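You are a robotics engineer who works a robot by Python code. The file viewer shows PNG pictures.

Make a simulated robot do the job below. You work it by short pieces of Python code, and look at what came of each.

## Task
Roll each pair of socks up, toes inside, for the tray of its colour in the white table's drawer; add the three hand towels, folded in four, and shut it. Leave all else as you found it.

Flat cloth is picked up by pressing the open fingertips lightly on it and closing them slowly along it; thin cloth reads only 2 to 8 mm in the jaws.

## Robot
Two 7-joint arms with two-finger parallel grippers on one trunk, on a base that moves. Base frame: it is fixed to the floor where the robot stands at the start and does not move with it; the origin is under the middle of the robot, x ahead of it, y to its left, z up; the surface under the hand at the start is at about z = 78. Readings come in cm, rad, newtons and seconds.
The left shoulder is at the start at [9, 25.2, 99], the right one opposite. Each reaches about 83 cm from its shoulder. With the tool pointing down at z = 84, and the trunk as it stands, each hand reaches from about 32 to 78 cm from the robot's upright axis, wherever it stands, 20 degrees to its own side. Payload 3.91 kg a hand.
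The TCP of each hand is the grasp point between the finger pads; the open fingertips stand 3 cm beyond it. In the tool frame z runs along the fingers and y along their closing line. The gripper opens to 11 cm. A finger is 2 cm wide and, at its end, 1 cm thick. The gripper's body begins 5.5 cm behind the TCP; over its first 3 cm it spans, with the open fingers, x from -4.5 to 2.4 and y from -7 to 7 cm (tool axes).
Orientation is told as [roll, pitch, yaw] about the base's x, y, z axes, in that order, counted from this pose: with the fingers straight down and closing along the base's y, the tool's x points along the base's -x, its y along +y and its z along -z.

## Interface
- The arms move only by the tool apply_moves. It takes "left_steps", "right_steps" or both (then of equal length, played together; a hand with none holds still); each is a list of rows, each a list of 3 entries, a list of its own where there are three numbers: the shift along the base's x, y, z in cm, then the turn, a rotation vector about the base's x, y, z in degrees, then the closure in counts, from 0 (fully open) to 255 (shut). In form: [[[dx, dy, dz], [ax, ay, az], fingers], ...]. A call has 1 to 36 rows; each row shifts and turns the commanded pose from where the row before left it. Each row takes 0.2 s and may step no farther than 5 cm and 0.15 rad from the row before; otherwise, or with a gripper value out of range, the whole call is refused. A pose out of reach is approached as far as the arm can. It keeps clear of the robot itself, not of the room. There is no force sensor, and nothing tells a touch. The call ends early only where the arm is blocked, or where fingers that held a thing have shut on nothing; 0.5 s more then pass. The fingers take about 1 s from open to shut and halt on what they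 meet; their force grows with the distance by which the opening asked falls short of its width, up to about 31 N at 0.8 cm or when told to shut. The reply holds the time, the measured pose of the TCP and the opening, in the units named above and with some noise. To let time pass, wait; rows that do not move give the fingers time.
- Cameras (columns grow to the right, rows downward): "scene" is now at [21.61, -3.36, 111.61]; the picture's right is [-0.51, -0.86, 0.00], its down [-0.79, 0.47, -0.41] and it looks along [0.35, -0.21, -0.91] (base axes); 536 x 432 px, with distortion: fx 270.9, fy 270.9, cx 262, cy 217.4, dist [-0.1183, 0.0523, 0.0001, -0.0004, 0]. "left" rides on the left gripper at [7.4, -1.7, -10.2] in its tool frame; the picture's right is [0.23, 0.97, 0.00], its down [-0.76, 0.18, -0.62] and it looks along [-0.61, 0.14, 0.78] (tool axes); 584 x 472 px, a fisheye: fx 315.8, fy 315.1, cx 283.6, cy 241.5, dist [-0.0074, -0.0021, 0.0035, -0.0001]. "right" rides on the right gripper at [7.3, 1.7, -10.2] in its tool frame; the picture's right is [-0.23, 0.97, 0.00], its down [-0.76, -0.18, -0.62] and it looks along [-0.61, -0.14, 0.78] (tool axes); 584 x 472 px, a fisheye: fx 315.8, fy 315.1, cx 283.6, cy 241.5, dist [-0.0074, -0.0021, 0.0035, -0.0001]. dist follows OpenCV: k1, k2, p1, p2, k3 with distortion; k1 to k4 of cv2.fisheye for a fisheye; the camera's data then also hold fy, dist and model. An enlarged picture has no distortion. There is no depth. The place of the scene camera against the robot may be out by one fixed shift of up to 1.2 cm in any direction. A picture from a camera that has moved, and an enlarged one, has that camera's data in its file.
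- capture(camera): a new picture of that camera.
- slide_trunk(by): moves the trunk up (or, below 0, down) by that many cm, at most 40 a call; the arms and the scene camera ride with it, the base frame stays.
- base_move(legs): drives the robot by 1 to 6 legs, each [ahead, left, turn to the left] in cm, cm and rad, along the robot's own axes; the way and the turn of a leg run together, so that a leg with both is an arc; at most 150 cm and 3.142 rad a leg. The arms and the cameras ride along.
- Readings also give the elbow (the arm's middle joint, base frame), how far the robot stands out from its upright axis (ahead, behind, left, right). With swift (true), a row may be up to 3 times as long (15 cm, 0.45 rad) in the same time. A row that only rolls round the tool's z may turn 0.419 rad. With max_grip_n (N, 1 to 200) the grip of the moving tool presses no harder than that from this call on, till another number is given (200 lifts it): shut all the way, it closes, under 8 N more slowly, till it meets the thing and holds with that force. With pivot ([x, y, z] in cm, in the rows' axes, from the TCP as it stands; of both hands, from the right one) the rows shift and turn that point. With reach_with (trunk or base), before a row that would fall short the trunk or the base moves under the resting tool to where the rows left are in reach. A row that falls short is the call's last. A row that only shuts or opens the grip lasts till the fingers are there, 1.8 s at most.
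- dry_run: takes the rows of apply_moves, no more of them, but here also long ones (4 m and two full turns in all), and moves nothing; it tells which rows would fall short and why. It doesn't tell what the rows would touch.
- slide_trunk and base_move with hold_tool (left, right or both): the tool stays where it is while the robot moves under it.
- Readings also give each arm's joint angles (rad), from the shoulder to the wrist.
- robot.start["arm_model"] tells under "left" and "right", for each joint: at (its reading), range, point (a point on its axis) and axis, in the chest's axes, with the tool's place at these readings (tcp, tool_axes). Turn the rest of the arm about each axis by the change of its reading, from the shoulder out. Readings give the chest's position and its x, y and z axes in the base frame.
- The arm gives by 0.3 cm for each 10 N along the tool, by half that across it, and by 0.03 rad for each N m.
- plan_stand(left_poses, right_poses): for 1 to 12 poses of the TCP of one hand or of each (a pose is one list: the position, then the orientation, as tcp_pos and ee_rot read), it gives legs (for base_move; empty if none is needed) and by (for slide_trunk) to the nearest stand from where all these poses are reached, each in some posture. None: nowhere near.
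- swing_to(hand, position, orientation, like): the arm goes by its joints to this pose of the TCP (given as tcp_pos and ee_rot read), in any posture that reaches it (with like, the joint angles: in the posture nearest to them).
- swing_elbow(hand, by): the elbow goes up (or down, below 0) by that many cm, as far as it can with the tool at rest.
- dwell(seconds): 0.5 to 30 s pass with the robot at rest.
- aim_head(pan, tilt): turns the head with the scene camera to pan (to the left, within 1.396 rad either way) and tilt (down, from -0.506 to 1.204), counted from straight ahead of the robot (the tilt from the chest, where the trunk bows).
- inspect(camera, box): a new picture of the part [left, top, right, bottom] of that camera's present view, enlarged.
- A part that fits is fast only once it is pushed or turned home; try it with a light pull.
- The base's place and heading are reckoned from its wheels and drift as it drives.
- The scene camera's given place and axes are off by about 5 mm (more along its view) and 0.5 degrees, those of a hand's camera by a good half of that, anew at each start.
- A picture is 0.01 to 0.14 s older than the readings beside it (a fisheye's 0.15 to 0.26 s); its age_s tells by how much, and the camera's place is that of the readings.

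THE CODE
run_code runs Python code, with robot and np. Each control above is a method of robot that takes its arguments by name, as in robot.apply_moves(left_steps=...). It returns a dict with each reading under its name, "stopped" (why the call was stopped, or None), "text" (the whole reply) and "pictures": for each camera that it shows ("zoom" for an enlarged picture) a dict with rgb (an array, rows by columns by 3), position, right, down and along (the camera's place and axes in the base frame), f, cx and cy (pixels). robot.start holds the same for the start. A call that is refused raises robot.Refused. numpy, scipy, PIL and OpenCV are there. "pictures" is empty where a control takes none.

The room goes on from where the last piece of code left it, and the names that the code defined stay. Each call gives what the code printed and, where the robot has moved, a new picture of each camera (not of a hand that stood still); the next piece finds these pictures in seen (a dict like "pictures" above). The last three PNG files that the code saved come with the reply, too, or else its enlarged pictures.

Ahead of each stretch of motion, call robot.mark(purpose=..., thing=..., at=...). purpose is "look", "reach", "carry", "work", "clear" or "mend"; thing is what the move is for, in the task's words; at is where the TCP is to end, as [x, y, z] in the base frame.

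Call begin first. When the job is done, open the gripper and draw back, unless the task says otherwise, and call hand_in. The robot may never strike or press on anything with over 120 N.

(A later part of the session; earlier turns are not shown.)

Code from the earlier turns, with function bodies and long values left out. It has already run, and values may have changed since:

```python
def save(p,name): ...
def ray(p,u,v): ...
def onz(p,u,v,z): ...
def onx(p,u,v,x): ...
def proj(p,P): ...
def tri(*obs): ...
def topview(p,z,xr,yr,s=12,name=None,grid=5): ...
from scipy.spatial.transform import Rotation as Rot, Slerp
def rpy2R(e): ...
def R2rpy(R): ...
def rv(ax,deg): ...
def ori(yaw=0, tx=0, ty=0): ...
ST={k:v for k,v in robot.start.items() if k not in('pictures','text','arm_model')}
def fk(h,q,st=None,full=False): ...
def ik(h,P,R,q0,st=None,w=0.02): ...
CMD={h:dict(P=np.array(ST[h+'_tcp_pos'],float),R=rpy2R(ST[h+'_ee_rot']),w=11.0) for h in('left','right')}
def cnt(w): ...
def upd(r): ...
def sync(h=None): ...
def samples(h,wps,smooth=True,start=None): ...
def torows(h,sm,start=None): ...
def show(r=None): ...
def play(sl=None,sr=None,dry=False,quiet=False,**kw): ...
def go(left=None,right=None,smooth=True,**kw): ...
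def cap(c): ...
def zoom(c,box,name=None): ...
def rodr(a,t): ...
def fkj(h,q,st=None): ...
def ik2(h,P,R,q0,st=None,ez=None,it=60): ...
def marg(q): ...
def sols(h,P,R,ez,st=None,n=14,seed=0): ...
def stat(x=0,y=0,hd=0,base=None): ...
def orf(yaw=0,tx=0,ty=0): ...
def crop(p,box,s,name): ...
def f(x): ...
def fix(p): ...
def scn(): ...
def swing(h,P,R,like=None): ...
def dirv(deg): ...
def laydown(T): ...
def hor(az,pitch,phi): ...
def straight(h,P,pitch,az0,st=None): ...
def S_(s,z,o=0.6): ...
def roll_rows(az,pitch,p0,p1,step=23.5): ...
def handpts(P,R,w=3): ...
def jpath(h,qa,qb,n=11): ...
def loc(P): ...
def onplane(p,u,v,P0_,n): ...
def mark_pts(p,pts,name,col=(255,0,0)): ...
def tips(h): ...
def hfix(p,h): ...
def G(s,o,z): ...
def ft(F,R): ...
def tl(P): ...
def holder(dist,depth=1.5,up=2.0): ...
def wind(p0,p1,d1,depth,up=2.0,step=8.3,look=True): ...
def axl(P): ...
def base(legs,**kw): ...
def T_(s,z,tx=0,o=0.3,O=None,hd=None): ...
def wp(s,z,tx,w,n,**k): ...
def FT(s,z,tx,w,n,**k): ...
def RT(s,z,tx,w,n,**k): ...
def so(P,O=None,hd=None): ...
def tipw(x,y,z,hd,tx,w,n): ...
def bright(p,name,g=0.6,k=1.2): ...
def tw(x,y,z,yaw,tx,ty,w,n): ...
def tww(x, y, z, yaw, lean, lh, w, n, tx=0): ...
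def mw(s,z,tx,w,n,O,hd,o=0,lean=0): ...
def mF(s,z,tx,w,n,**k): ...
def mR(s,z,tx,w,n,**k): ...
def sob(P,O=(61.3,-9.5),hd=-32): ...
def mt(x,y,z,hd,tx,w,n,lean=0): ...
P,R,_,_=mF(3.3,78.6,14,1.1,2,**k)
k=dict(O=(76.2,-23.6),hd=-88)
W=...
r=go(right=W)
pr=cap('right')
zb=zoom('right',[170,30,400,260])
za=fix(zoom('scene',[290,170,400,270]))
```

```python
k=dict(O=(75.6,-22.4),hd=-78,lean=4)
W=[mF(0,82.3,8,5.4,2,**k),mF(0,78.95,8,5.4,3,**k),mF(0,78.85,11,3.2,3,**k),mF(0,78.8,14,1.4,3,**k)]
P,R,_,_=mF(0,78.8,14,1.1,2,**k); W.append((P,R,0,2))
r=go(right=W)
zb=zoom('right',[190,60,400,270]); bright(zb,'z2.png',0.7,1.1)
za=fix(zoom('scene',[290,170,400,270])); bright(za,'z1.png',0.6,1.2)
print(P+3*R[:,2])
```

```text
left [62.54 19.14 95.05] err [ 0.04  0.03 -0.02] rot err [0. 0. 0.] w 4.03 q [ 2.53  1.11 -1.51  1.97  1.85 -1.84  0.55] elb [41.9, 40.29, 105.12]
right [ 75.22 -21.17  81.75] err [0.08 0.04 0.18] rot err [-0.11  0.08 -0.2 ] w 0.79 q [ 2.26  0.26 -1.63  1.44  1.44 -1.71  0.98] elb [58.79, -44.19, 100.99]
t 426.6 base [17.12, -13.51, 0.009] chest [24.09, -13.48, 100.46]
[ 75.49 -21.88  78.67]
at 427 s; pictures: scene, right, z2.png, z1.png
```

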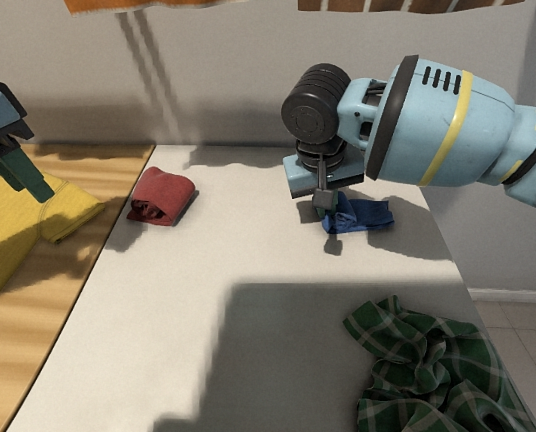

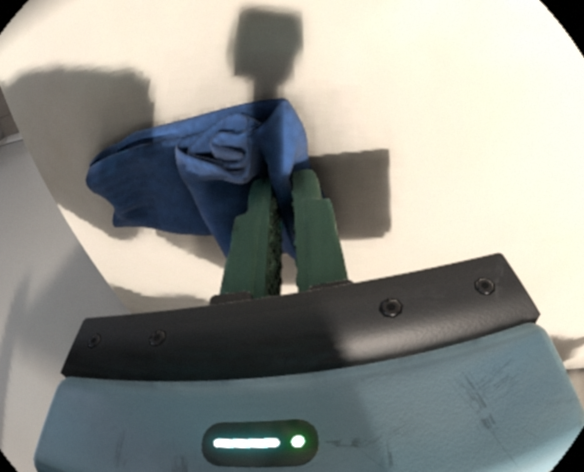

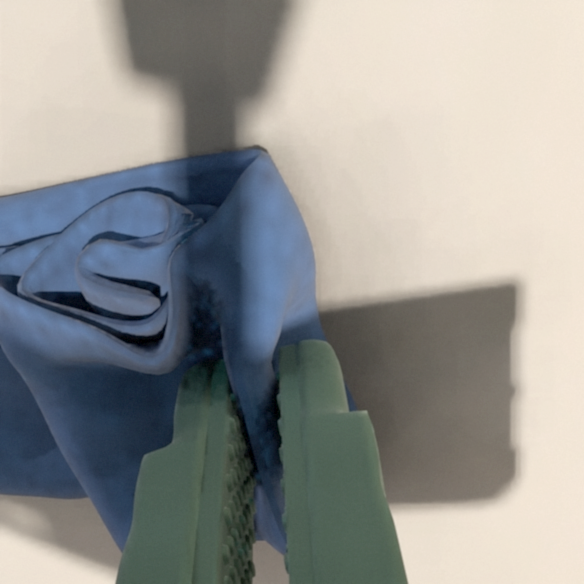

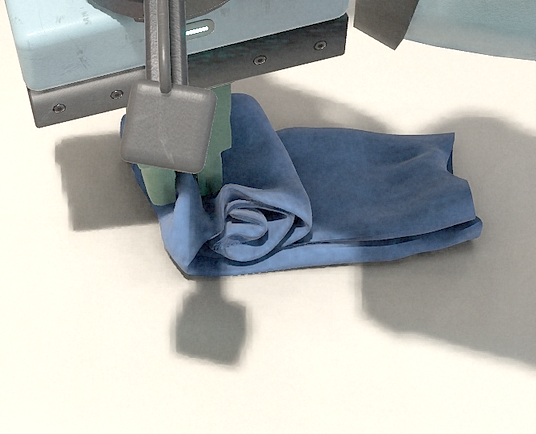

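```python
k=dict(O=(75.9,-24.7),hd=-82)
W=[mw(-1.6,81.5,2,0,3,lean=8,**k),mw(1.7,83.3,-13,0,3,lean=12,**k),mw(5.4,83.2,-29,0,3,lean=10,**k),mw(8.2,81.0,-43,0,3,lean=5,**k)]
r=go(right=W,dry=True)
if 'every row' in r['text']:
    robot.mark(purpose='work',thing='blue socks',at=[float(x) for x in W[-1][0]])
    r=go(right=W)
    zb=zoom('right',[180,50,410,280]); bright(zb,'z2.png',0.7,1.1)
    za=fix(zoom('scene',[325,165,435,265])); bright(za,'z1.png',0.6,1.2)
```

```text
right rows 12 max step 1.6 max deg 5.37
every row is in reach
left [62.56 19.13 95.05] err [ 0.06  0.02 -0.02] rot err [0. 0. 0.] w 4.03 q [ 2.53  1.11 -1.51  1.97  1.85 -1.83  0.55] elb [41.89, 40.3, 105.21]
right [ 77.23 -34.84  83.21] err [0.09 0.03 0.02] rot err [-0.2  -0.01 -0.11] w 0.5 q [ 1.93  0.82 -1.2   1.4   2.02 -1.34  0.33] elb [50.08, -61.01, 93.81]
t 429.5 base [17.12, -13.51, 0.009] chest [24.08, -13.49, 100.58]
at 430 s; pictures: scene, right, z2.png, z1.png
```

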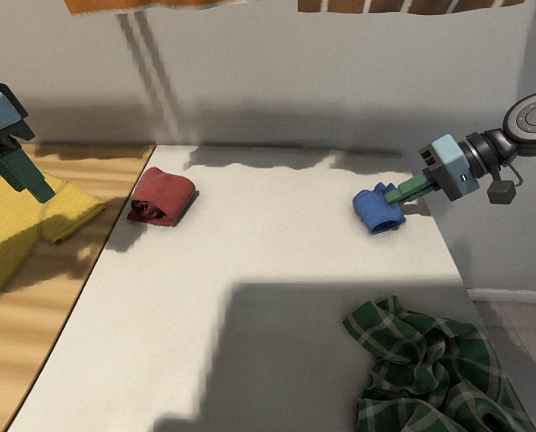

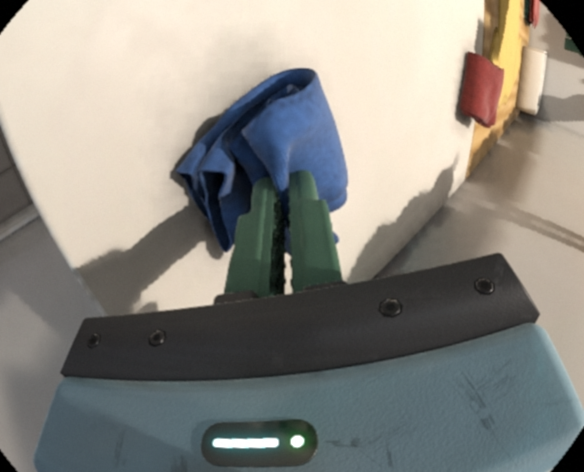

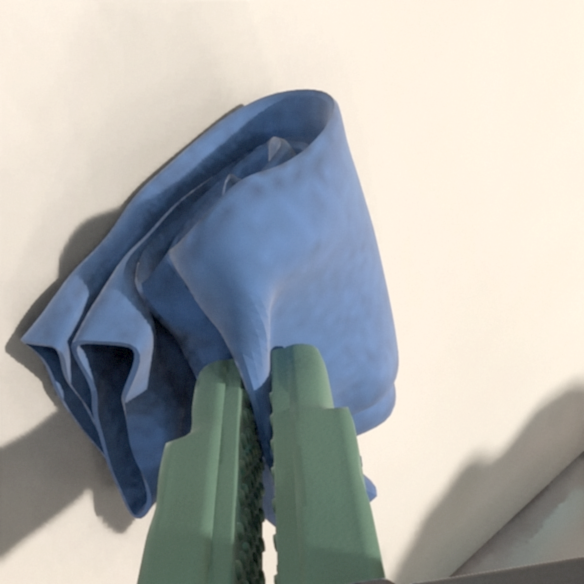

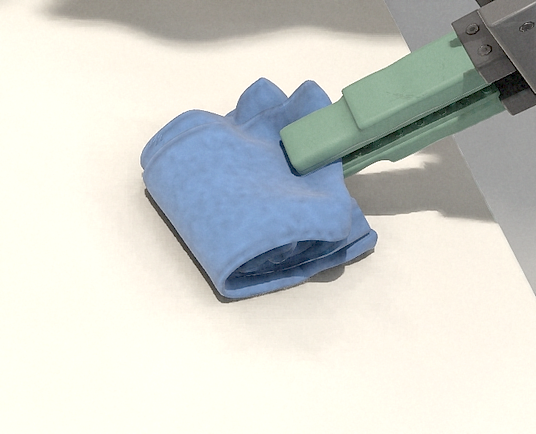

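```python
k=dict(O=(77.04,-32.8),hd=-82)
W=[mR(0.0,81.3,-29,2.2,2,lean=5,**k),mR(0.6,81.2,-14,3.8,2,lean=6,**k),mR(1.3,81.0,-5,4.8,2,lean=8,**k),mR(1.2,83.6,0,5.0,2,lean=12,**k),mt(73,-31,87.5,-85,0,5.0,3,12)]
robot.mark(purpose='clear',thing='blue socks',at=[float(x) for x in W[-1][0]])
r=go(right=W)
pr=cap('right')
zb=zoom('right',[170,50,390,270]); bright(zb,'z2.png',0.7,1.1)
za=fix(zoom('scene',[335,165,435,255])); bright(za,'z1.png',0.6,1.2)
bright(topview(pr,80,(66,88),(-42,-20),26),'tv.png',0.7,1.1)
```

```text
left [62.57 19.12 95.04] err [ 0.07  0.01 -0.03] rot err [0. 0. 0.] w 4.03 q [ 2.53  1.11 -1.51  1.97  1.85 -1.84  0.55] elb [41.91, 40.3, 105.11]
right [ 72.51 -31.09  90.44] err [ 0.13 -0.04  0.01] rot err [-0.05 -0.09  0.32] w 5.09 q [ 2.33  0.69 -1.44  1.81  1.53 -1.65  1.02] elb [53.2, -57.5, 102.89]
t 432.2 base [17.11, -13.51, 0.009] chest [24.15, -13.5, 100.37]
at 432 s; pictures: scene, right, z2.png, z1.png, tv.png
```

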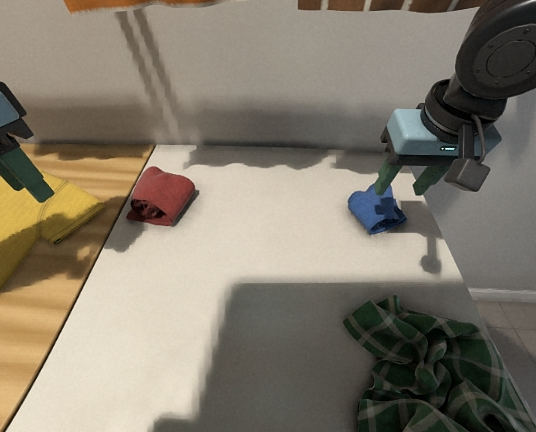

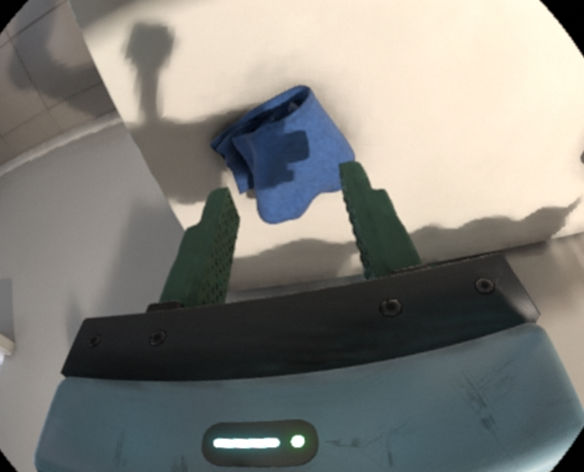

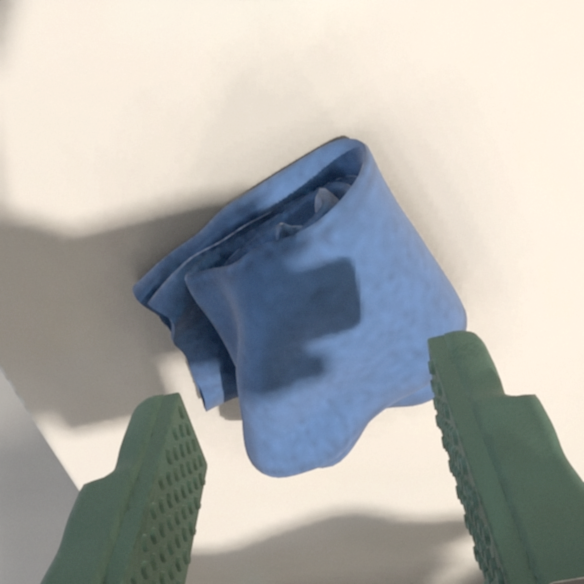

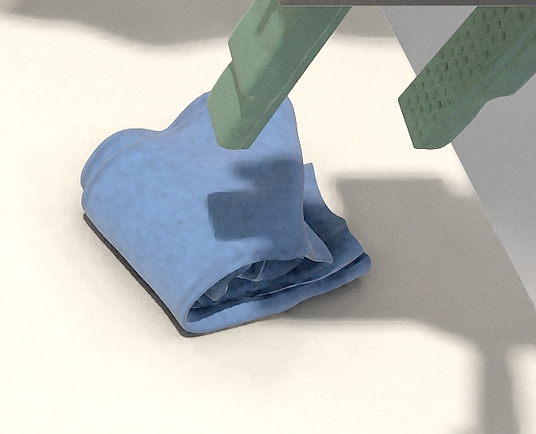

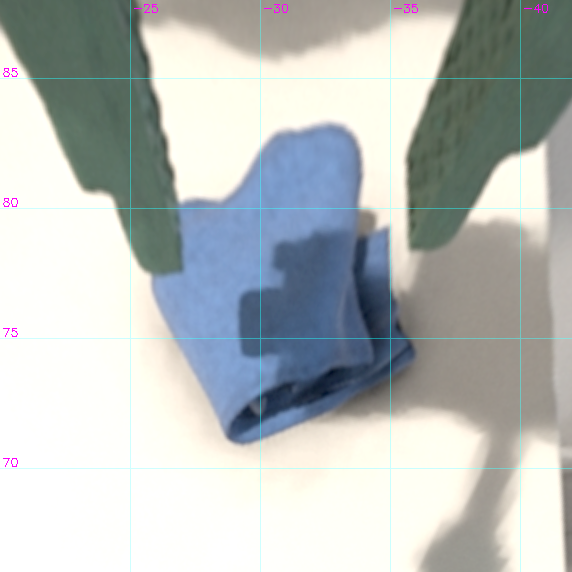

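```python
k=dict(O=(75.9,-31.3),hd=-73)
W=[mw(0,84,0,9.8,3,lean=10,**k),mw(0,78.2,0,9.8,4,lean=7,**k)]
robot.mark(purpose='reach',thing='blue socks',at=[float(x) for x in W[-1][0]])
r=go(right=W)
zb=zoom('right',[130,50,450,300]); bright(zb,'z1.png',0.7,1.1)
```

```text
left [62.57 19.13 95.04] err [ 0.07  0.02 -0.03] rot err [0. 0. 0.] w 4.03 q [ 2.53  1.11 -1.51  1.97  1.85 -1.84  0.55] elb [41.91, 40.3, 105.11]
right [ 75.67 -31.39  81.16] err [ 0.12  0.02 -0.02] rot err [-0.13 -0.15  0.22] w 9.79 q [ 2.17  0.65 -1.51  1.64  1.47 -1.52  0.7 ] elb [54.29, -56.22, 98.59]
t 434.0 base [17.12, -13.51, 0.009] chest [24.14, -13.5, 100.42]
at 434 s; pictures: scene, right, z1.png
```

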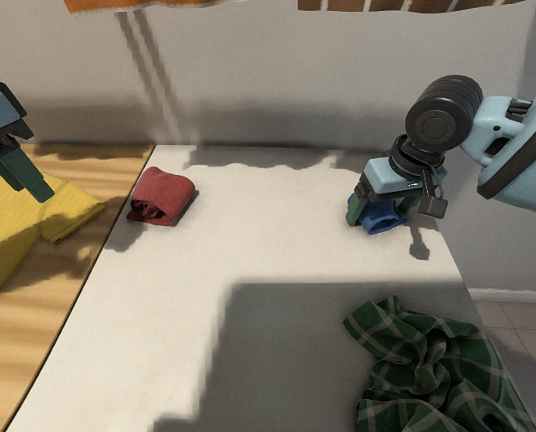

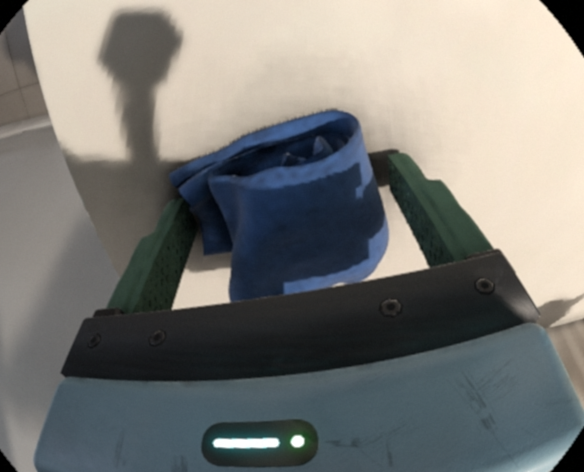

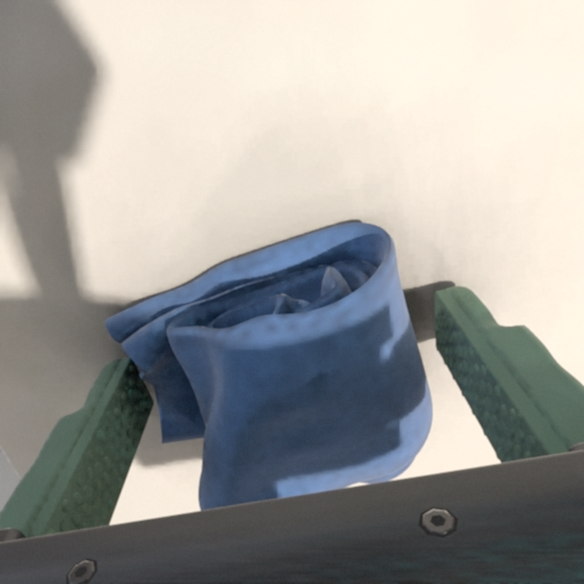

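```python
W=[mw(0,78.1,0,6.5,3,lean=7,**k),mw(0,78.15,0,2.3,4,lean=7,**k)]
r=go(right=W,max_grip_n=6,quiet=True)
print(ST['right_gripper_width'])
zb=zoom('right',[160,50,420,300]); bright(zb,'z1.png',0.7,1.1)
za=fix(zoom('scene',[335,165,435,255])); bright(za,'z2.png',0.6,1.2)
```

```text
2.43
at 445 s; pictures: scene, right, z1.png, z2.png
```

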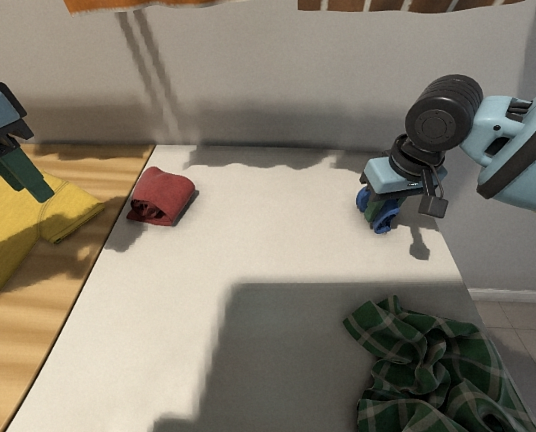

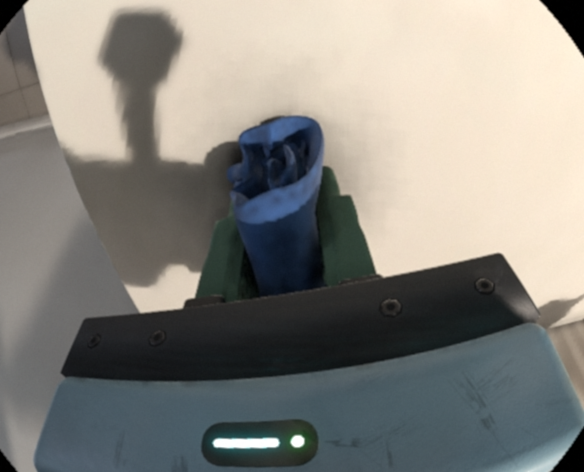

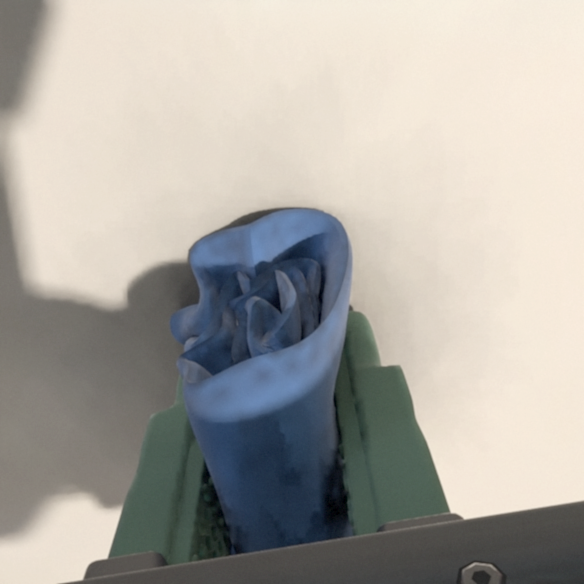

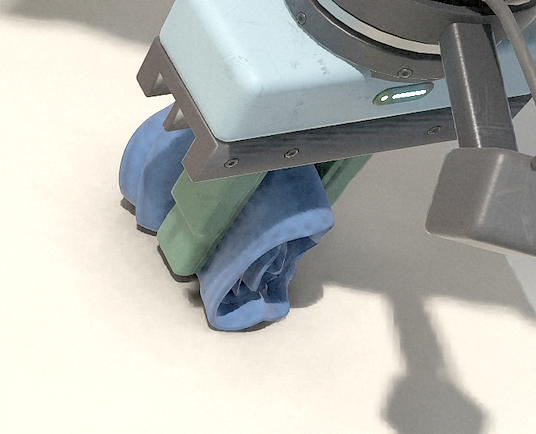

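```python
W=[mw(0,79.0,0,1.9,2,lean=7,**k),mt(74,-32.5,84,-76,0,1.9,3,8),mt(66,-40,91,-88,0,1.9,5,0)]
robot.mark(purpose='carry',thing='blue socks',at=[16,-40,94])
r=go(right=W)
zb=zoom('right',[160,50,420,300]); bright(zb,'z1.png',0.7,1.1)
if ST['right_gripper_width']>1.5:
    robot.mark(purpose='reach',thing='drawer',at=[33,-13,69.5])
    r=base([[-50,0,-0.009]])
    ps=scn()
```

```text
left [62.56 19.12 95.05] err [ 0.06  0.01 -0.02] rot err [0. 0. 0.] w 4.03 q [ 2.53  1.11 -1.51  1.97  1.85 -1.84  0.55] elb [41.9, 40.3, 105.2]
right [ 66.14 -40.02  93.99] err [ 0.14 -0.02 -0.01] rot err [0.17 0.01 0.12] w 2.18 q [ 2.39  0.92 -1.39  1.88  1.79 -1.84  0.97] elb [47.91, -63.3, 104.01]
t 447.1 base [17.11, -13.51, 0.009] chest [24.09, -13.48, 100.53]
base None [-32.35, -13.56, -0.004] [54.0, 32.0, 61.0, 57.0]
at 451 s; pictures: scene, right, left, z1.png
```

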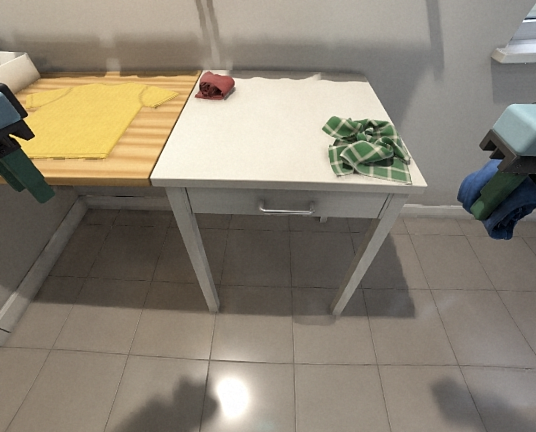

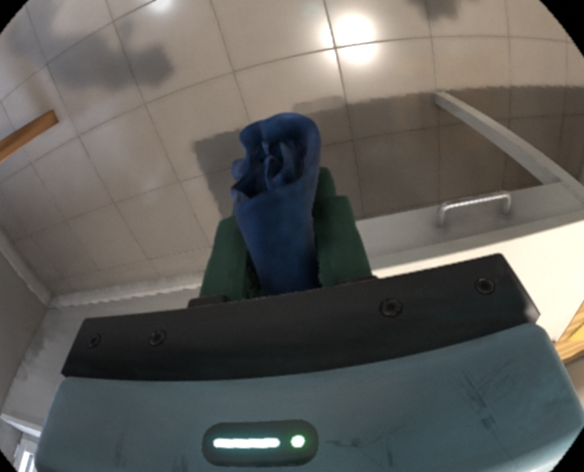

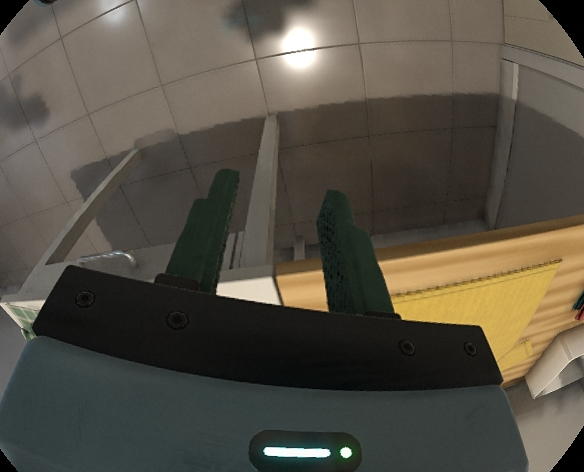

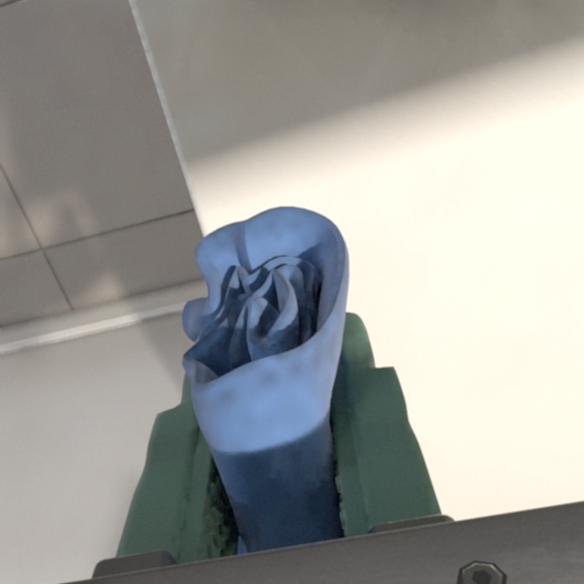

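```python
za=fix(zoom('scene',[245,175,335,240])); bright(za,'z1.png',0.8,1.0)
zb=zoom('right',[425,165,525,245]); bright(zb,'z2.png',0.8,1.0)
zl=hfix(zoom('left',[65,220,155,290]),'left'); bright(zl,'z3.png',0.7,1.1)
```

```text
at 451 s; pictures: z1.png, z2.png, z3.png
```

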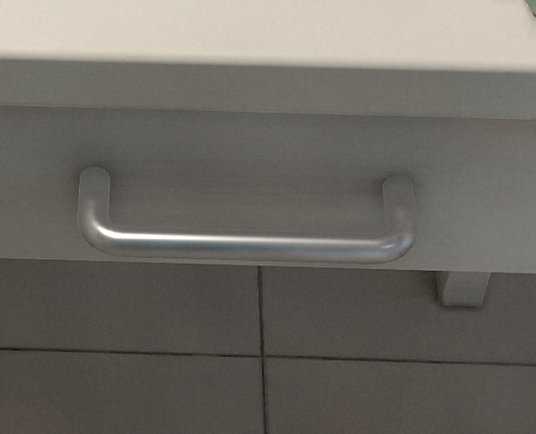

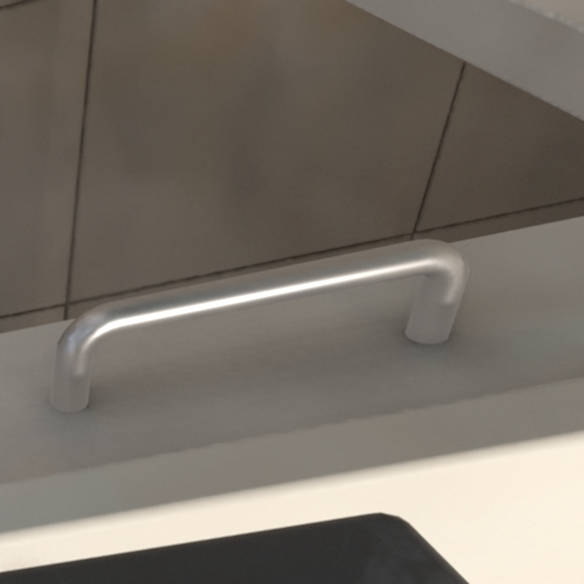

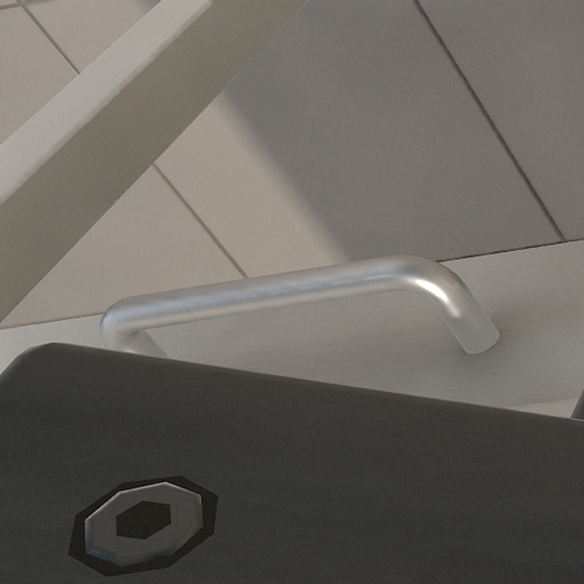

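```python
HL=tri((za,92,243),(zb,453,254),(zl,432,268)); HR=tri((za,402,250),(zb,76,328),(zl,103,321)); FLt=tri((za,95,180),(zb,427,332),(zl,482,340)); FR=tri((za,398,187),(zb,70,402))
print(HL,HR,FLt,FR,sep='\n')
print('hands only',tri((zb,453,254),(zl,432,268)),tri((zb,76,328),(zl,103,321)))
print('edge',onz(za,10,59,78.15),onz(za,526,73,78.15))
for pitch in (25,40):
  for phi in (90,-90):
    R=hor(2.5,pitch,phi); P=np.array([33.6,-13,69])-1.5*R[:,2]*-1-3*R[:,2]
    print(pitch,phi,R[:,0].round(2),[np.round(q,2).tolist() for q in sols('left',P,R,90)])
show()
```

```text
(array([33.79, -9.57, 69.32]), [0.24, 0.47, 0.61])
(array([ 34.4 , -21.58,  69.42]), [0.2, 0.29, 0.48])
(array([37.11, -9.37, 69.31]), [0.28, 0.36, 0.57])
(array([ 37.68, -21.5 ,  69.84]), [0.04, 0.04])
hands only (array([33.74, -9.43, 69.27]), [0.52, 0.52]) (array([ 34.34, -21.56,  69.33]), [0.38, 0.38])
edge [34.3  -6.89 78.15] [ 35.26 -24.66  78.15]
25 90 [-0.04  1.    0.  ] [[1.95, 0.16, -1.92, 1.51, 0.14, -1.34, 0.33]]
25 -90 [ 0.04 -1.    0.  ] [[1.95, 0.16, -1.92, 1.51, 0.14, -1.34, -2.81]]
40 90 [-0.04  1.   -0.  ] [[1.93, 0.19, -1.74, 1.48, 0.42, -1.29, 0.07]]
40 -90 [ 0.04 -1.   -0.  ] [[1.93, 0.19, -1.74, 1.48, -2.73, 1.29, 0.07]]
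left [13.71 18.52 95.  ] err [0. 0. 0.] rot err [0. 0. 0.] w 4.03 q [ 2.53  1.11 -1.51  1.97  1.85 -1.84  0.55] elb [-6.81, 39.91, 105.2]
right [ 16.64 -40.67  93.93] err [0. 0. 0.] rot err [0. 0. 0.] w 2.16 q [ 2.39  0.92 -1.39  1.88  1.79 -1.84  0.97] elb [-1.78, -63.8, 103.99]
t 450.3 base [-32.35, -13.56, -0.004] chest [-25.07, -13.69, 100.53]
at 451 s; pictures: none, as the robot has not moved
```

```python
HD=2.85; ax=dirv(HD); HB=np.array([34.0,-15.0,69.3])
Rh=hor(HD,25,90); Ph=HB-1.4*Rh[:,2]
Rm=Slerp([0,1],Rot.from_matrix([CMD['left']['R'],Rh]))(0.6).as_matrix()
W=[([19,-2,83],Rm,3.2,8),(Ph-6*Rh[:,2],Rh,3.2,6)]
r=go(left=W+[(Ph,Rh,3.2,3),(Ph-20*ax,Rh,0,8),(Ph-32*ax,hor(HD,50,90),0,6)],dry=True)
```

```text
left rows 31 max step 3.76 max deg 6.78
every row is in reach
at 451 s; pictures: scene
```

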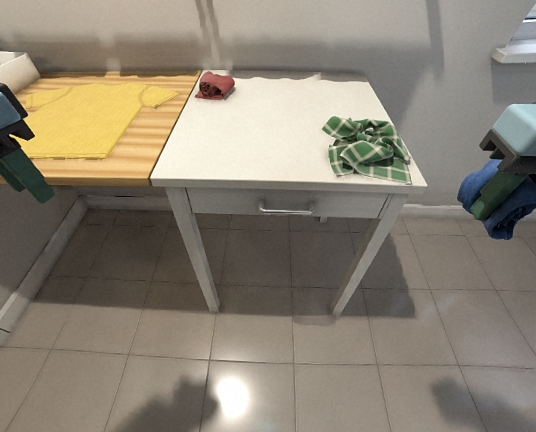

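```python
robot.mark(purpose='reach',thing='drawer',at=[float(x) for x in Ph])
r=go(left=W)
pl=hfix(cap('left'),'left')
pts=[HB+t*dirv(HD+90) for t in (-6.5,-3,0,3,5.5)]
mark_pts(pl,pts,'l.png')
```

```text
left [ 27.31 -15.28  72.44] err [0.01 0.05 0.01] rot err [ 0.12 -0.2   0.  ] w 3.13 q [ 2.19  0.02 -2.15  1.67  0.37 -1.46  0.58] elb [9.9, 9.62, 97.4]
right [ 16.57 -40.66  93.95] err [-0.07  0.01  0.02] rot err [0. 0. 0.] w 2.16 q [ 2.39  0.92 -1.39  1.88  1.79 -1.84  0.97] elb [-1.91, -63.81, 103.99]
t 454.5 base [-32.4, -13.56, -0.004] chest [-25.17, -13.7, 100.5]
at 455 s; pictures: scene, left, l.png
```

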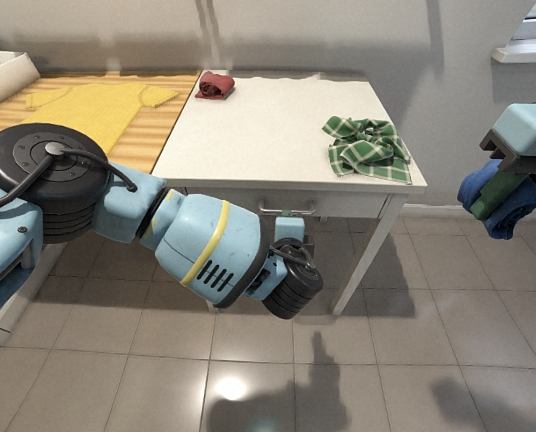

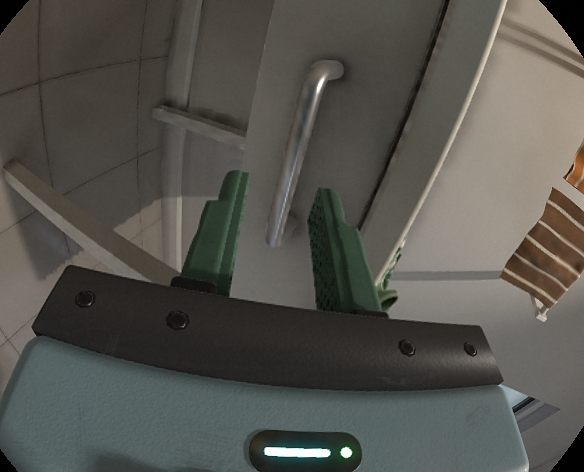

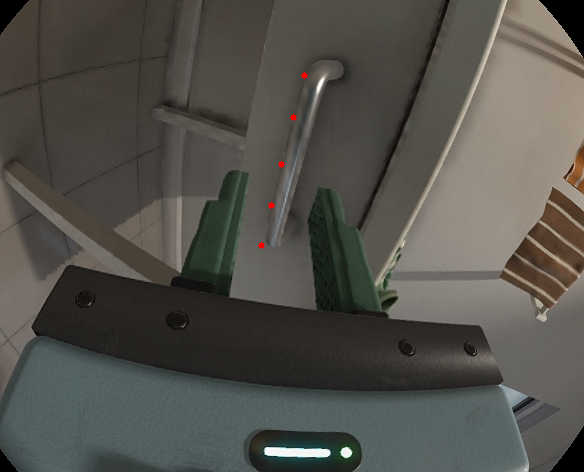

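```python
a=tri((zl,432,268),(pl,314,67),(za,92,243)); b=tri((zl,103,321),(pl,272,249),(za,402,250)); print(a,b)
o,d=ray(pl,291,166); t=(HB-o)@d; X=o+t*d; print(X, (X-HB)@Rh)
```

```text
(array([33.33, -9.27, 69.66]), [0.46, 0.44, 0.59]) (array([ 33.93, -21.24,  69.96]), [0.52, 0.32, 0.33])
[ 34.19 -14.98  69.9 ] [ 0.01  0.62 -0.08]
at 455 s; pictures: none, as the robot has not moved
```

```python
HB=np.array([33.9,-15.0,70.0]); Ph=HB-1.4*Rh[:,2]
r=go(left=[(Ph-2*Rh[:,2],Rh,3.0,2),(Ph,Rh,3.0,2),(Ph,Rh,0,1)],max_grip_n=200)
zl=zoom('left',[190,40,400,300]); bright(zl,'z1.png',0.7,1.1)
```

```text
left [ 32.63 -15.07  70.68] err [-0.   -0.01  0.09] rot err [-0.22 -0.27  0.06] w 1.19 q [ 2.15  0.   -2.17  1.45  0.35 -1.29  0.55] elb [9.72, 9.02, 95.88]
right [ 16.56 -40.66  93.96] err [-0.08  0.01  0.03] rot err [-0.11 -0.    0.  ] w 2.16 q [ 2.38  0.92 -1.39  1.89  1.79 -1.84  0.97] elb [-1.88, -63.81, 104.11]
t 456.4 base [-32.4, -13.56, -0.004] chest [-25.19, -13.7, 100.63]
at 456 s; pictures: scene, left, z1.png
```

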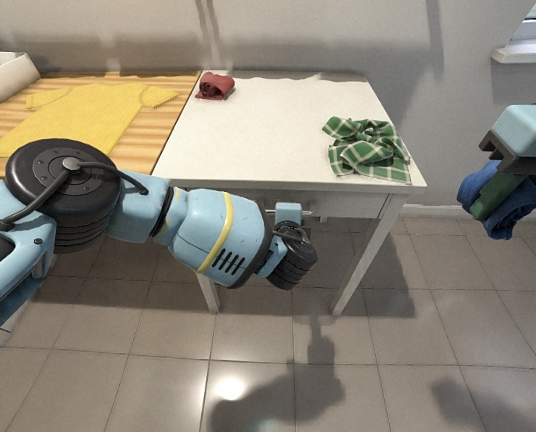

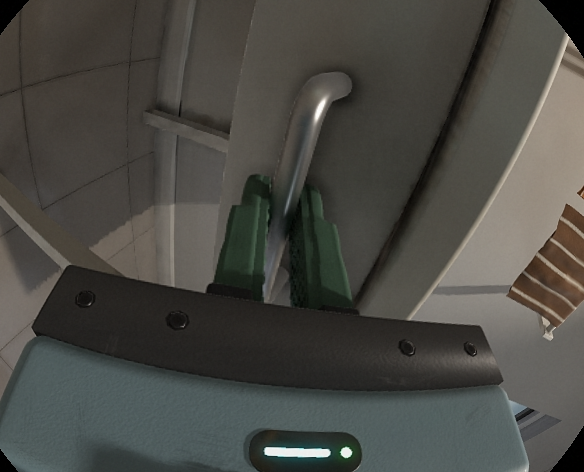

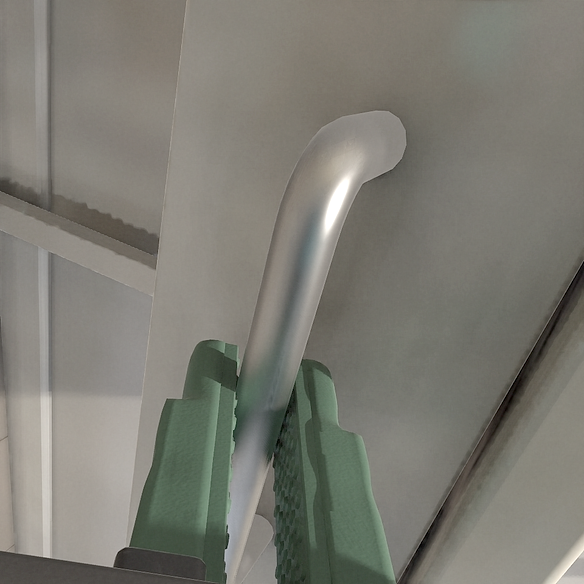

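```python
robot.mark(purpose='work',thing='drawer',at=[float(x) for x in Ph-18*ax])
r=go(left=[(Ph-2*ax,Rh,0,3),(Ph-16*ax,Rh,0,7),(Ph-18*ax,Rh,0,2)])
za=fix(zoom('scene',[165,150,405,290])); bright(za,'z1.png',0.8,1.0)
pr=cap('right'); bright(pr,'r.png',0.8,1.0)
```

```text
left [ 15.22 -16.12  70.67] err [ 0.56 -0.16  0.08] rot err [-0.38 -0.51  0.06] w 1.17 q [ 2.1  -0.06 -2.17  1.94  0.34 -1.82  0.74] elb [9.32, 7.01, 94.4]
right [ 16.62 -40.7   93.86] err [-0.02 -0.03 -0.07] rot err [-0.    0.06 -0.  ] w 2.16 q [ 2.39  0.92 -1.39  1.88  1.79 -1.84  0.97] elb [-1.89, -63.8, 104.0]
t 459.2 base [-32.4, -13.56, -0.004] chest [-25.09, -13.75, 100.52]
at 459 s; pictures: scene, left, z1.png, r.png
```

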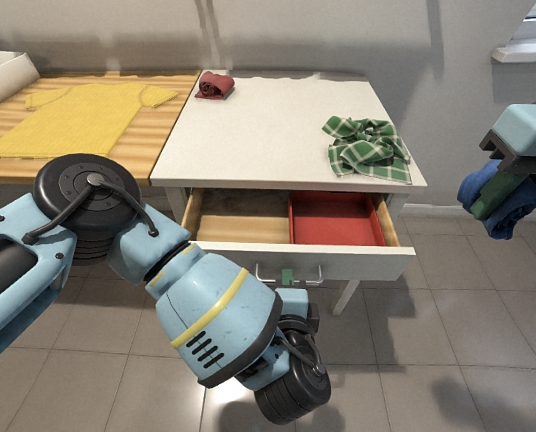

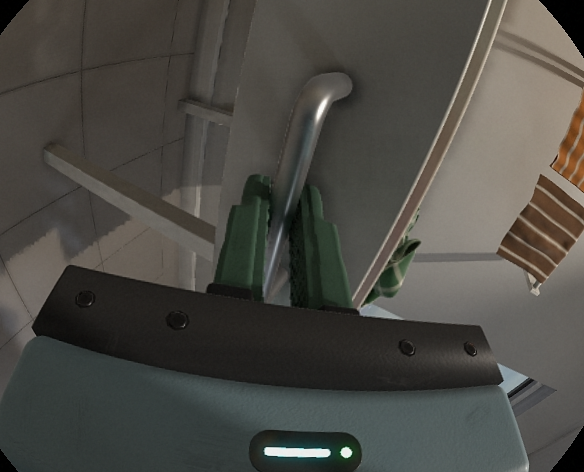

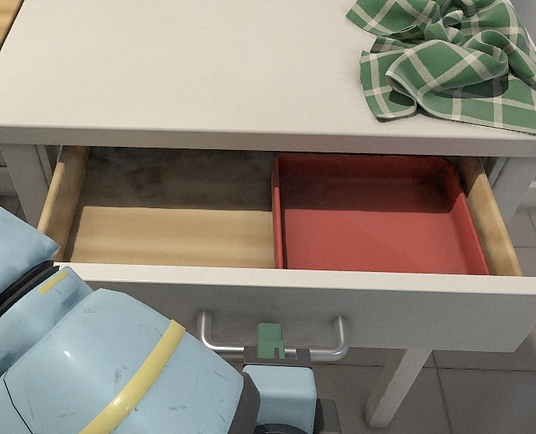

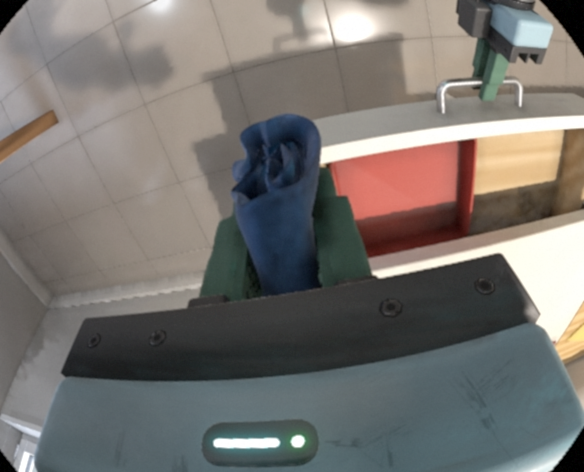

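```python
def hp(d,pitch,w,n):
    R=hor(HD,pitch,90); return (HB-d*ax-1.4*R[:,2],R,w,n)
robot.mark(purpose='work',thing='drawer',at=[float(x) for x in hp(34,50,0,1)[0]])
r=go(left=[hp(28,42,0,6),hp(30,45,0,2)])
za=fix(zoom('scene',[150,160,450,340])); bright(za,'z1.png',0.8,1.0)
pr=cap('right'); bright(pr,'r.png',0.8,1.0)
```

```text
left [  3.47 -16.85  71.12] err [ 0.52 -0.31  0.13] rot err [-0.87 -0.94  0.18] w 1.19 q [ 2.1  -0.12 -2.04  2.18  0.69 -1.88  0.87] elb [8.91, 4.61, 94.72]
right [ 16.61 -40.71  93.85] err [-0.03 -0.04 -0.08] rot err [-0.    0.06 -0.  ] w 2.16 q [ 2.39  0.92 -1.39  1.88  1.79 -1.84  0.97] elb [-1.89, -63.8, 104.0]
t 461.2 base [-32.4, -13.56, -0.004] chest [-25.08, -13.76, 100.47]
at 461 s; pictures: scene, left, z1.png, r.png
```

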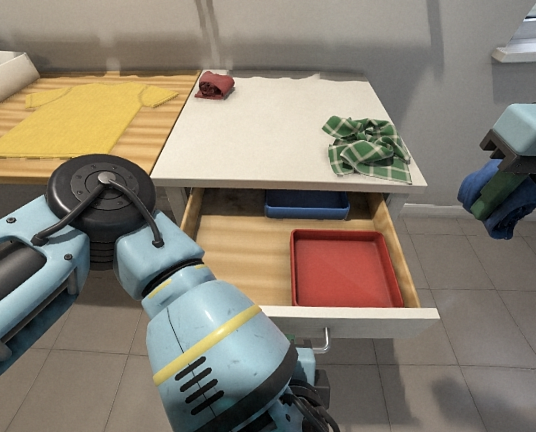

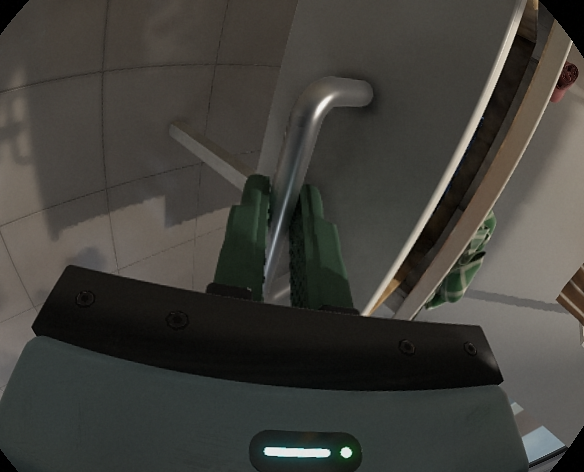

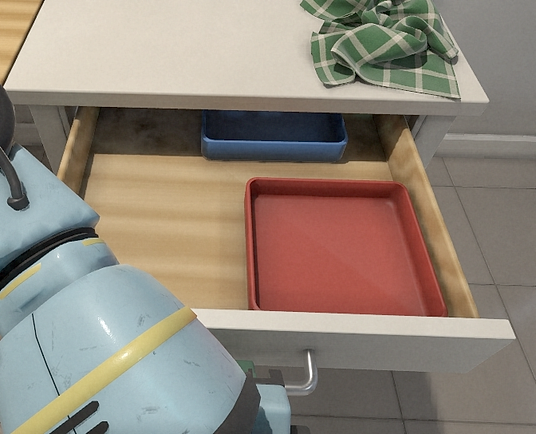

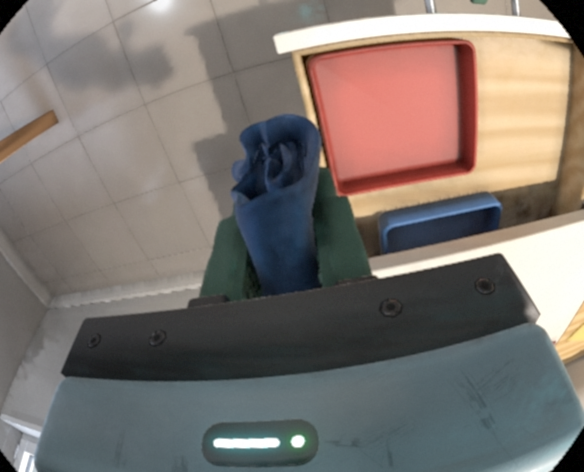

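```python
zb=zoom('right',[290,20,584,290]); bright(zb,'z2.png',0.8,1.0)
za=fix(zoom('scene',[240,180,450,325])); bright(za,'z1.png',0.8,1.0)
```

```text
at 461 s; pictures: z2.png, z1.png
```

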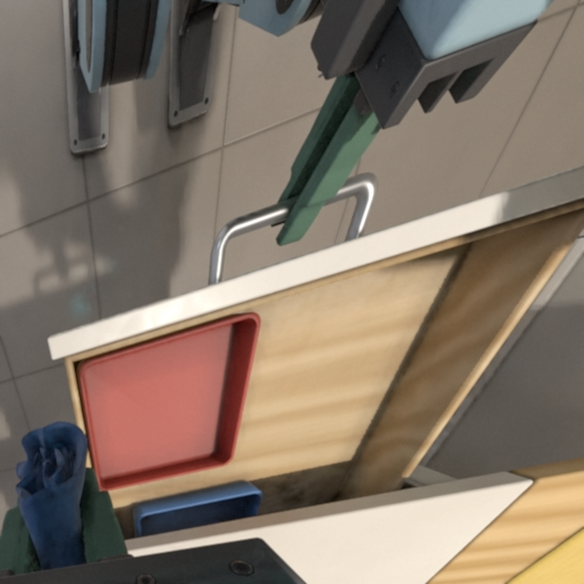

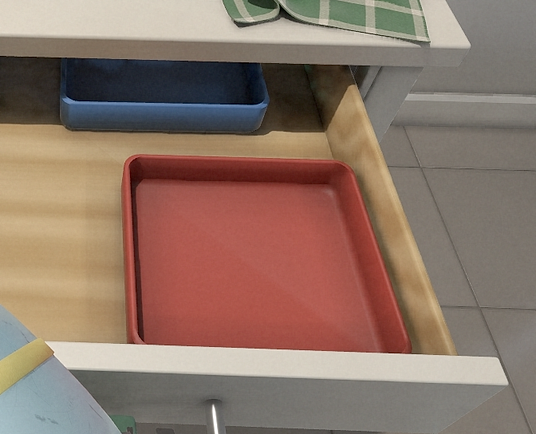

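```python
print('blue front-left rim',tri((za,63,100),(zb,260,491)))
print('blue front-right rim',tri((za,266,104),(zb,136,512)))
print('red back-left rim',tri((za,127,158),(zb,228,459)))
print('red back-right rim',tri((za,348,164),(zb,102,487)))
print('red back-left floor',tri((za,137,181),(zb,215,455)))
print('front right top corner',tri((za,507,385),(zb,48,338)))
print('table FR corner',onz(za,470,45,78.15),'table FL',onz(zb,531,480,78.15))
for z in (65,66,67):
    print(z,'blue base',onz(za,66,130,z).round(1),'left wall foot',onz(zb,466,245,z).round(1),onz(zb,353,462,z).round(1))
ps=scn()
bright(topview(ps,69.0,(0,50),(-45,15),13),'tv.png',0.8,1.0)
```

```text
blue front-left rim (array([ 35.71, -10.82,  69.37]), [0.03, 0.03])
blue front-right rim (array([ 36.75, -30.27,  68.95]), [0.45, 0.45])
red back-left rim (array([ 28.96, -17.1 ,  69.44]), [0.1, 0.1])
red back-right rim (array([ 29.32, -35.93,  70.4 ]), [0.1, 0.1])
red back-left floor (array([ 28.63, -18.11,  67.29]), [0.31, 0.31])
front right top corner (array([  9.55, -40.02,  74.63]), [0.06, 0.06])
table FR corner [ 36.85 -44.77  78.15] table FL [34.   13.07 78.15]
65 blue base [ 35.7 -11.2  65. ] left wall foot [10.9  5.3 65. ] [36.2  6.5 65. ]
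66 blue base [ 34.8 -11.2  66. ] left wall foot [10.9  4.2 66. ] [35.5  5.4 66. ]
67 blue base [ 34.  -11.3  67. ] left wall foot [10.9  3.1 67. ] [34.8  4.2 67. ]
at 461 s; pictures: tv.png
```

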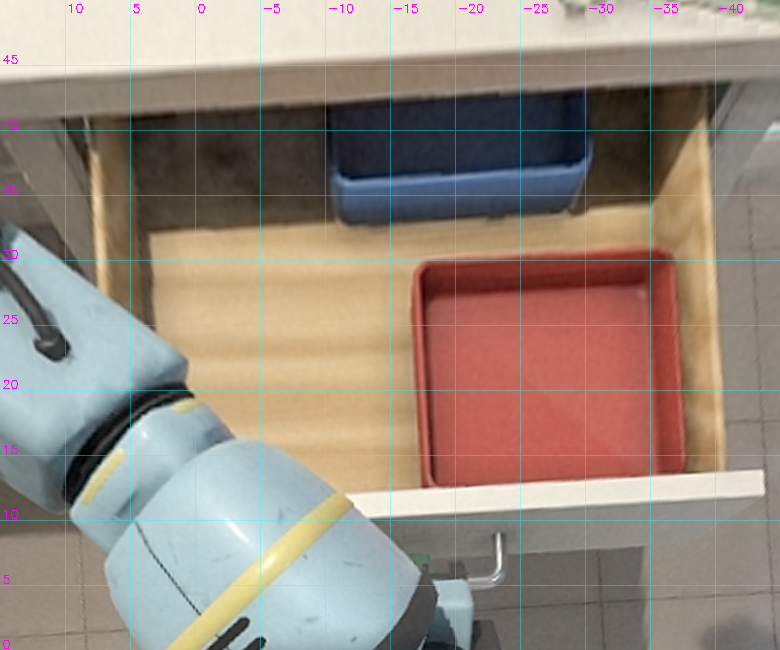

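```python
r=go(left=[hp(36,55,0,4),hp(42,62,0,4)],dry=True)
def pullstep(d,pitch,n):
    r=go(left=[hp(d,pitch,0,n)],quiet=True)
    e=np.array(ST['left_tcp_pos'])-CMD['left']['P']; print(d,'err along',round(float(e@ax),2),e.round(2),'w',ST['left_gripper_width']); return e@ax
if 'every row' in r['text']:
    for d,p,n in [(33,50,3),(34.5,52,2),(36,54,2),(37.5,56,2),(39,58,2),(40.5,60,2)]:
        e=pullstep(d,p,n)
        if e>0.9: break
    show()
```

```text
left rows 8 max step 1.47 max deg 2.5
left hand would fall short: row 7, 8 (row 7: the arm would meet the robot's body; short by 1.1 cm and 0.017 rad; the last pose is in reach with the trunk moved by 5.0 cm; with reach_with the robot looks for a place from which the rows are in reach)
at 461 s; pictures: scene
```

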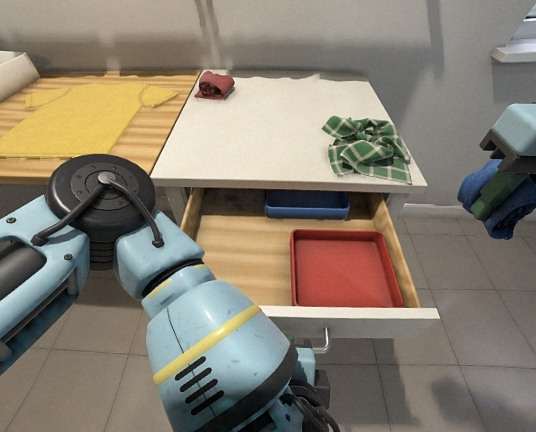

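```python
r=go(left=[hp(36,55,0,4),hp(39,59,0,2)],dry=True)
if 'every row' in r['text']:
    for d,p,n in [(33,50,3),(34.5,52.5,2),(36,55,2),(37.5,57,2),(39,59,2)]:
        e=pullstep(d,p,n)
        if e>0.9: break
    show()
```

```text
left rows 6 max step 1.46 max deg 2.5
every row is in reach
33 err along 0.5 [ 0.52 -0.31  0.17] w 1.19
34.5 err along 0.52 [ 0.54 -0.34  0.18] w 1.19
36 err along 0.53 [ 0.55 -0.38  0.2 ] w 1.19
37.5 err along 0.57 [ 0.59 -0.38  0.21] w 1.19
39 err along 0.85 [ 0.87 -0.38  0.23] w 1.19
left [ -4.9  -17.35  71.43] err [ 0.87 -0.38  0.23] rot err [-0.89 -1.54  0.36] w 1.19 q [ 2.1  -0.23 -1.97  2.27  0.95 -1.84  1.04] elb [8.09, 1.19, 94.91]
right [ 16.68 -40.71  93.87] err [ 0.04 -0.04 -0.06] rot err [-0.    0.06 -0.  ] w 2.16 q [ 2.39  0.92 -1.39  1.88  1.79 -1.84  0.97] elb [-1.77, -63.8, 103.99]
t 465.5 base [-32.38, -13.56, -0.004] chest [-25.01, -13.75, 100.51]
at 466 s; pictures: scene, left
```

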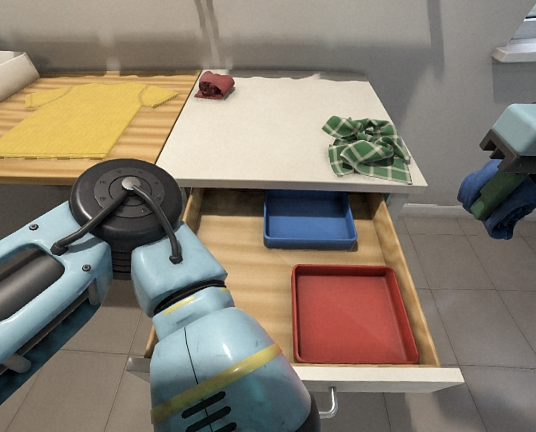

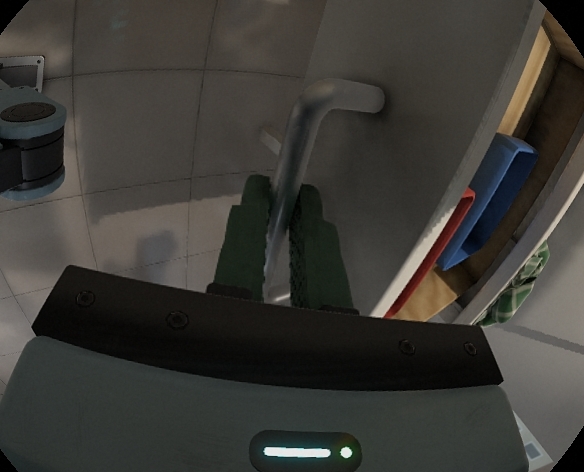

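```python
Ws=[tw(24,-27,86,HD,0,4,None,5),tw(28.3,-20.5,77.5,HD,0,8,None,5)]
Win=[tw(30.3,-20.4,71,HD,0,10,None,4),tw(32.8,-20.3,69.5,HD,0,18,None,3),tw(33.3,-20.3,67.2,HD,0,23,None,3)]
r=go(right=Ws+Win,left=[hp(38.2,58,0,2)],dry=True)
if 'every row' in r['text']:
    robot.mark(purpose='carry',thing='blue socks',at=[float(x) for x in Win[-1][0]])
    # keep the left grip's full force: the limit is set per moving tool
    r=go(left=[hp(38.2,58,0,1)],quiet=True)
    r=go(right=Ws)
    pr=cap('right')
    bright(topview(pr,69.3,(15,45),(-38,-4),20),'tv.png',0.8,1.0)
    za=fix(zoom('scene',[240,150,400,290])); bright(za,'z1.png',0.8,1.0)
```

```text
left rows 20 max step 0.39 max deg 0.5
right rows 20 max step 3.82 max deg 2.67
every row is in reach
left [ -4.89 -17.34  71.43] err [ 0.1  -0.4   0.24] rot err [-0.9  -0.36  0.29] w 1.17 q [ 2.1  -0.22 -1.97  2.27  0.95 -1.84  1.03] elb [8.09, 1.4, 94.99]
right [ 27.8  -20.53  80.41] err [-0.08 -0.01 -0.06] rot err [-0.01  0.21 -0.04] w 2.16 q [ 2.19  0.32 -1.55  1.44  1.44 -1.51  1.06] elb [8.81, -46.7, 98.97]
t 468.8 base [-32.41, -13.69, -0.004] chest [-25.17, -13.76, 100.5]
at 469 s; pictures: scene, right, tv.png, z1.png
```

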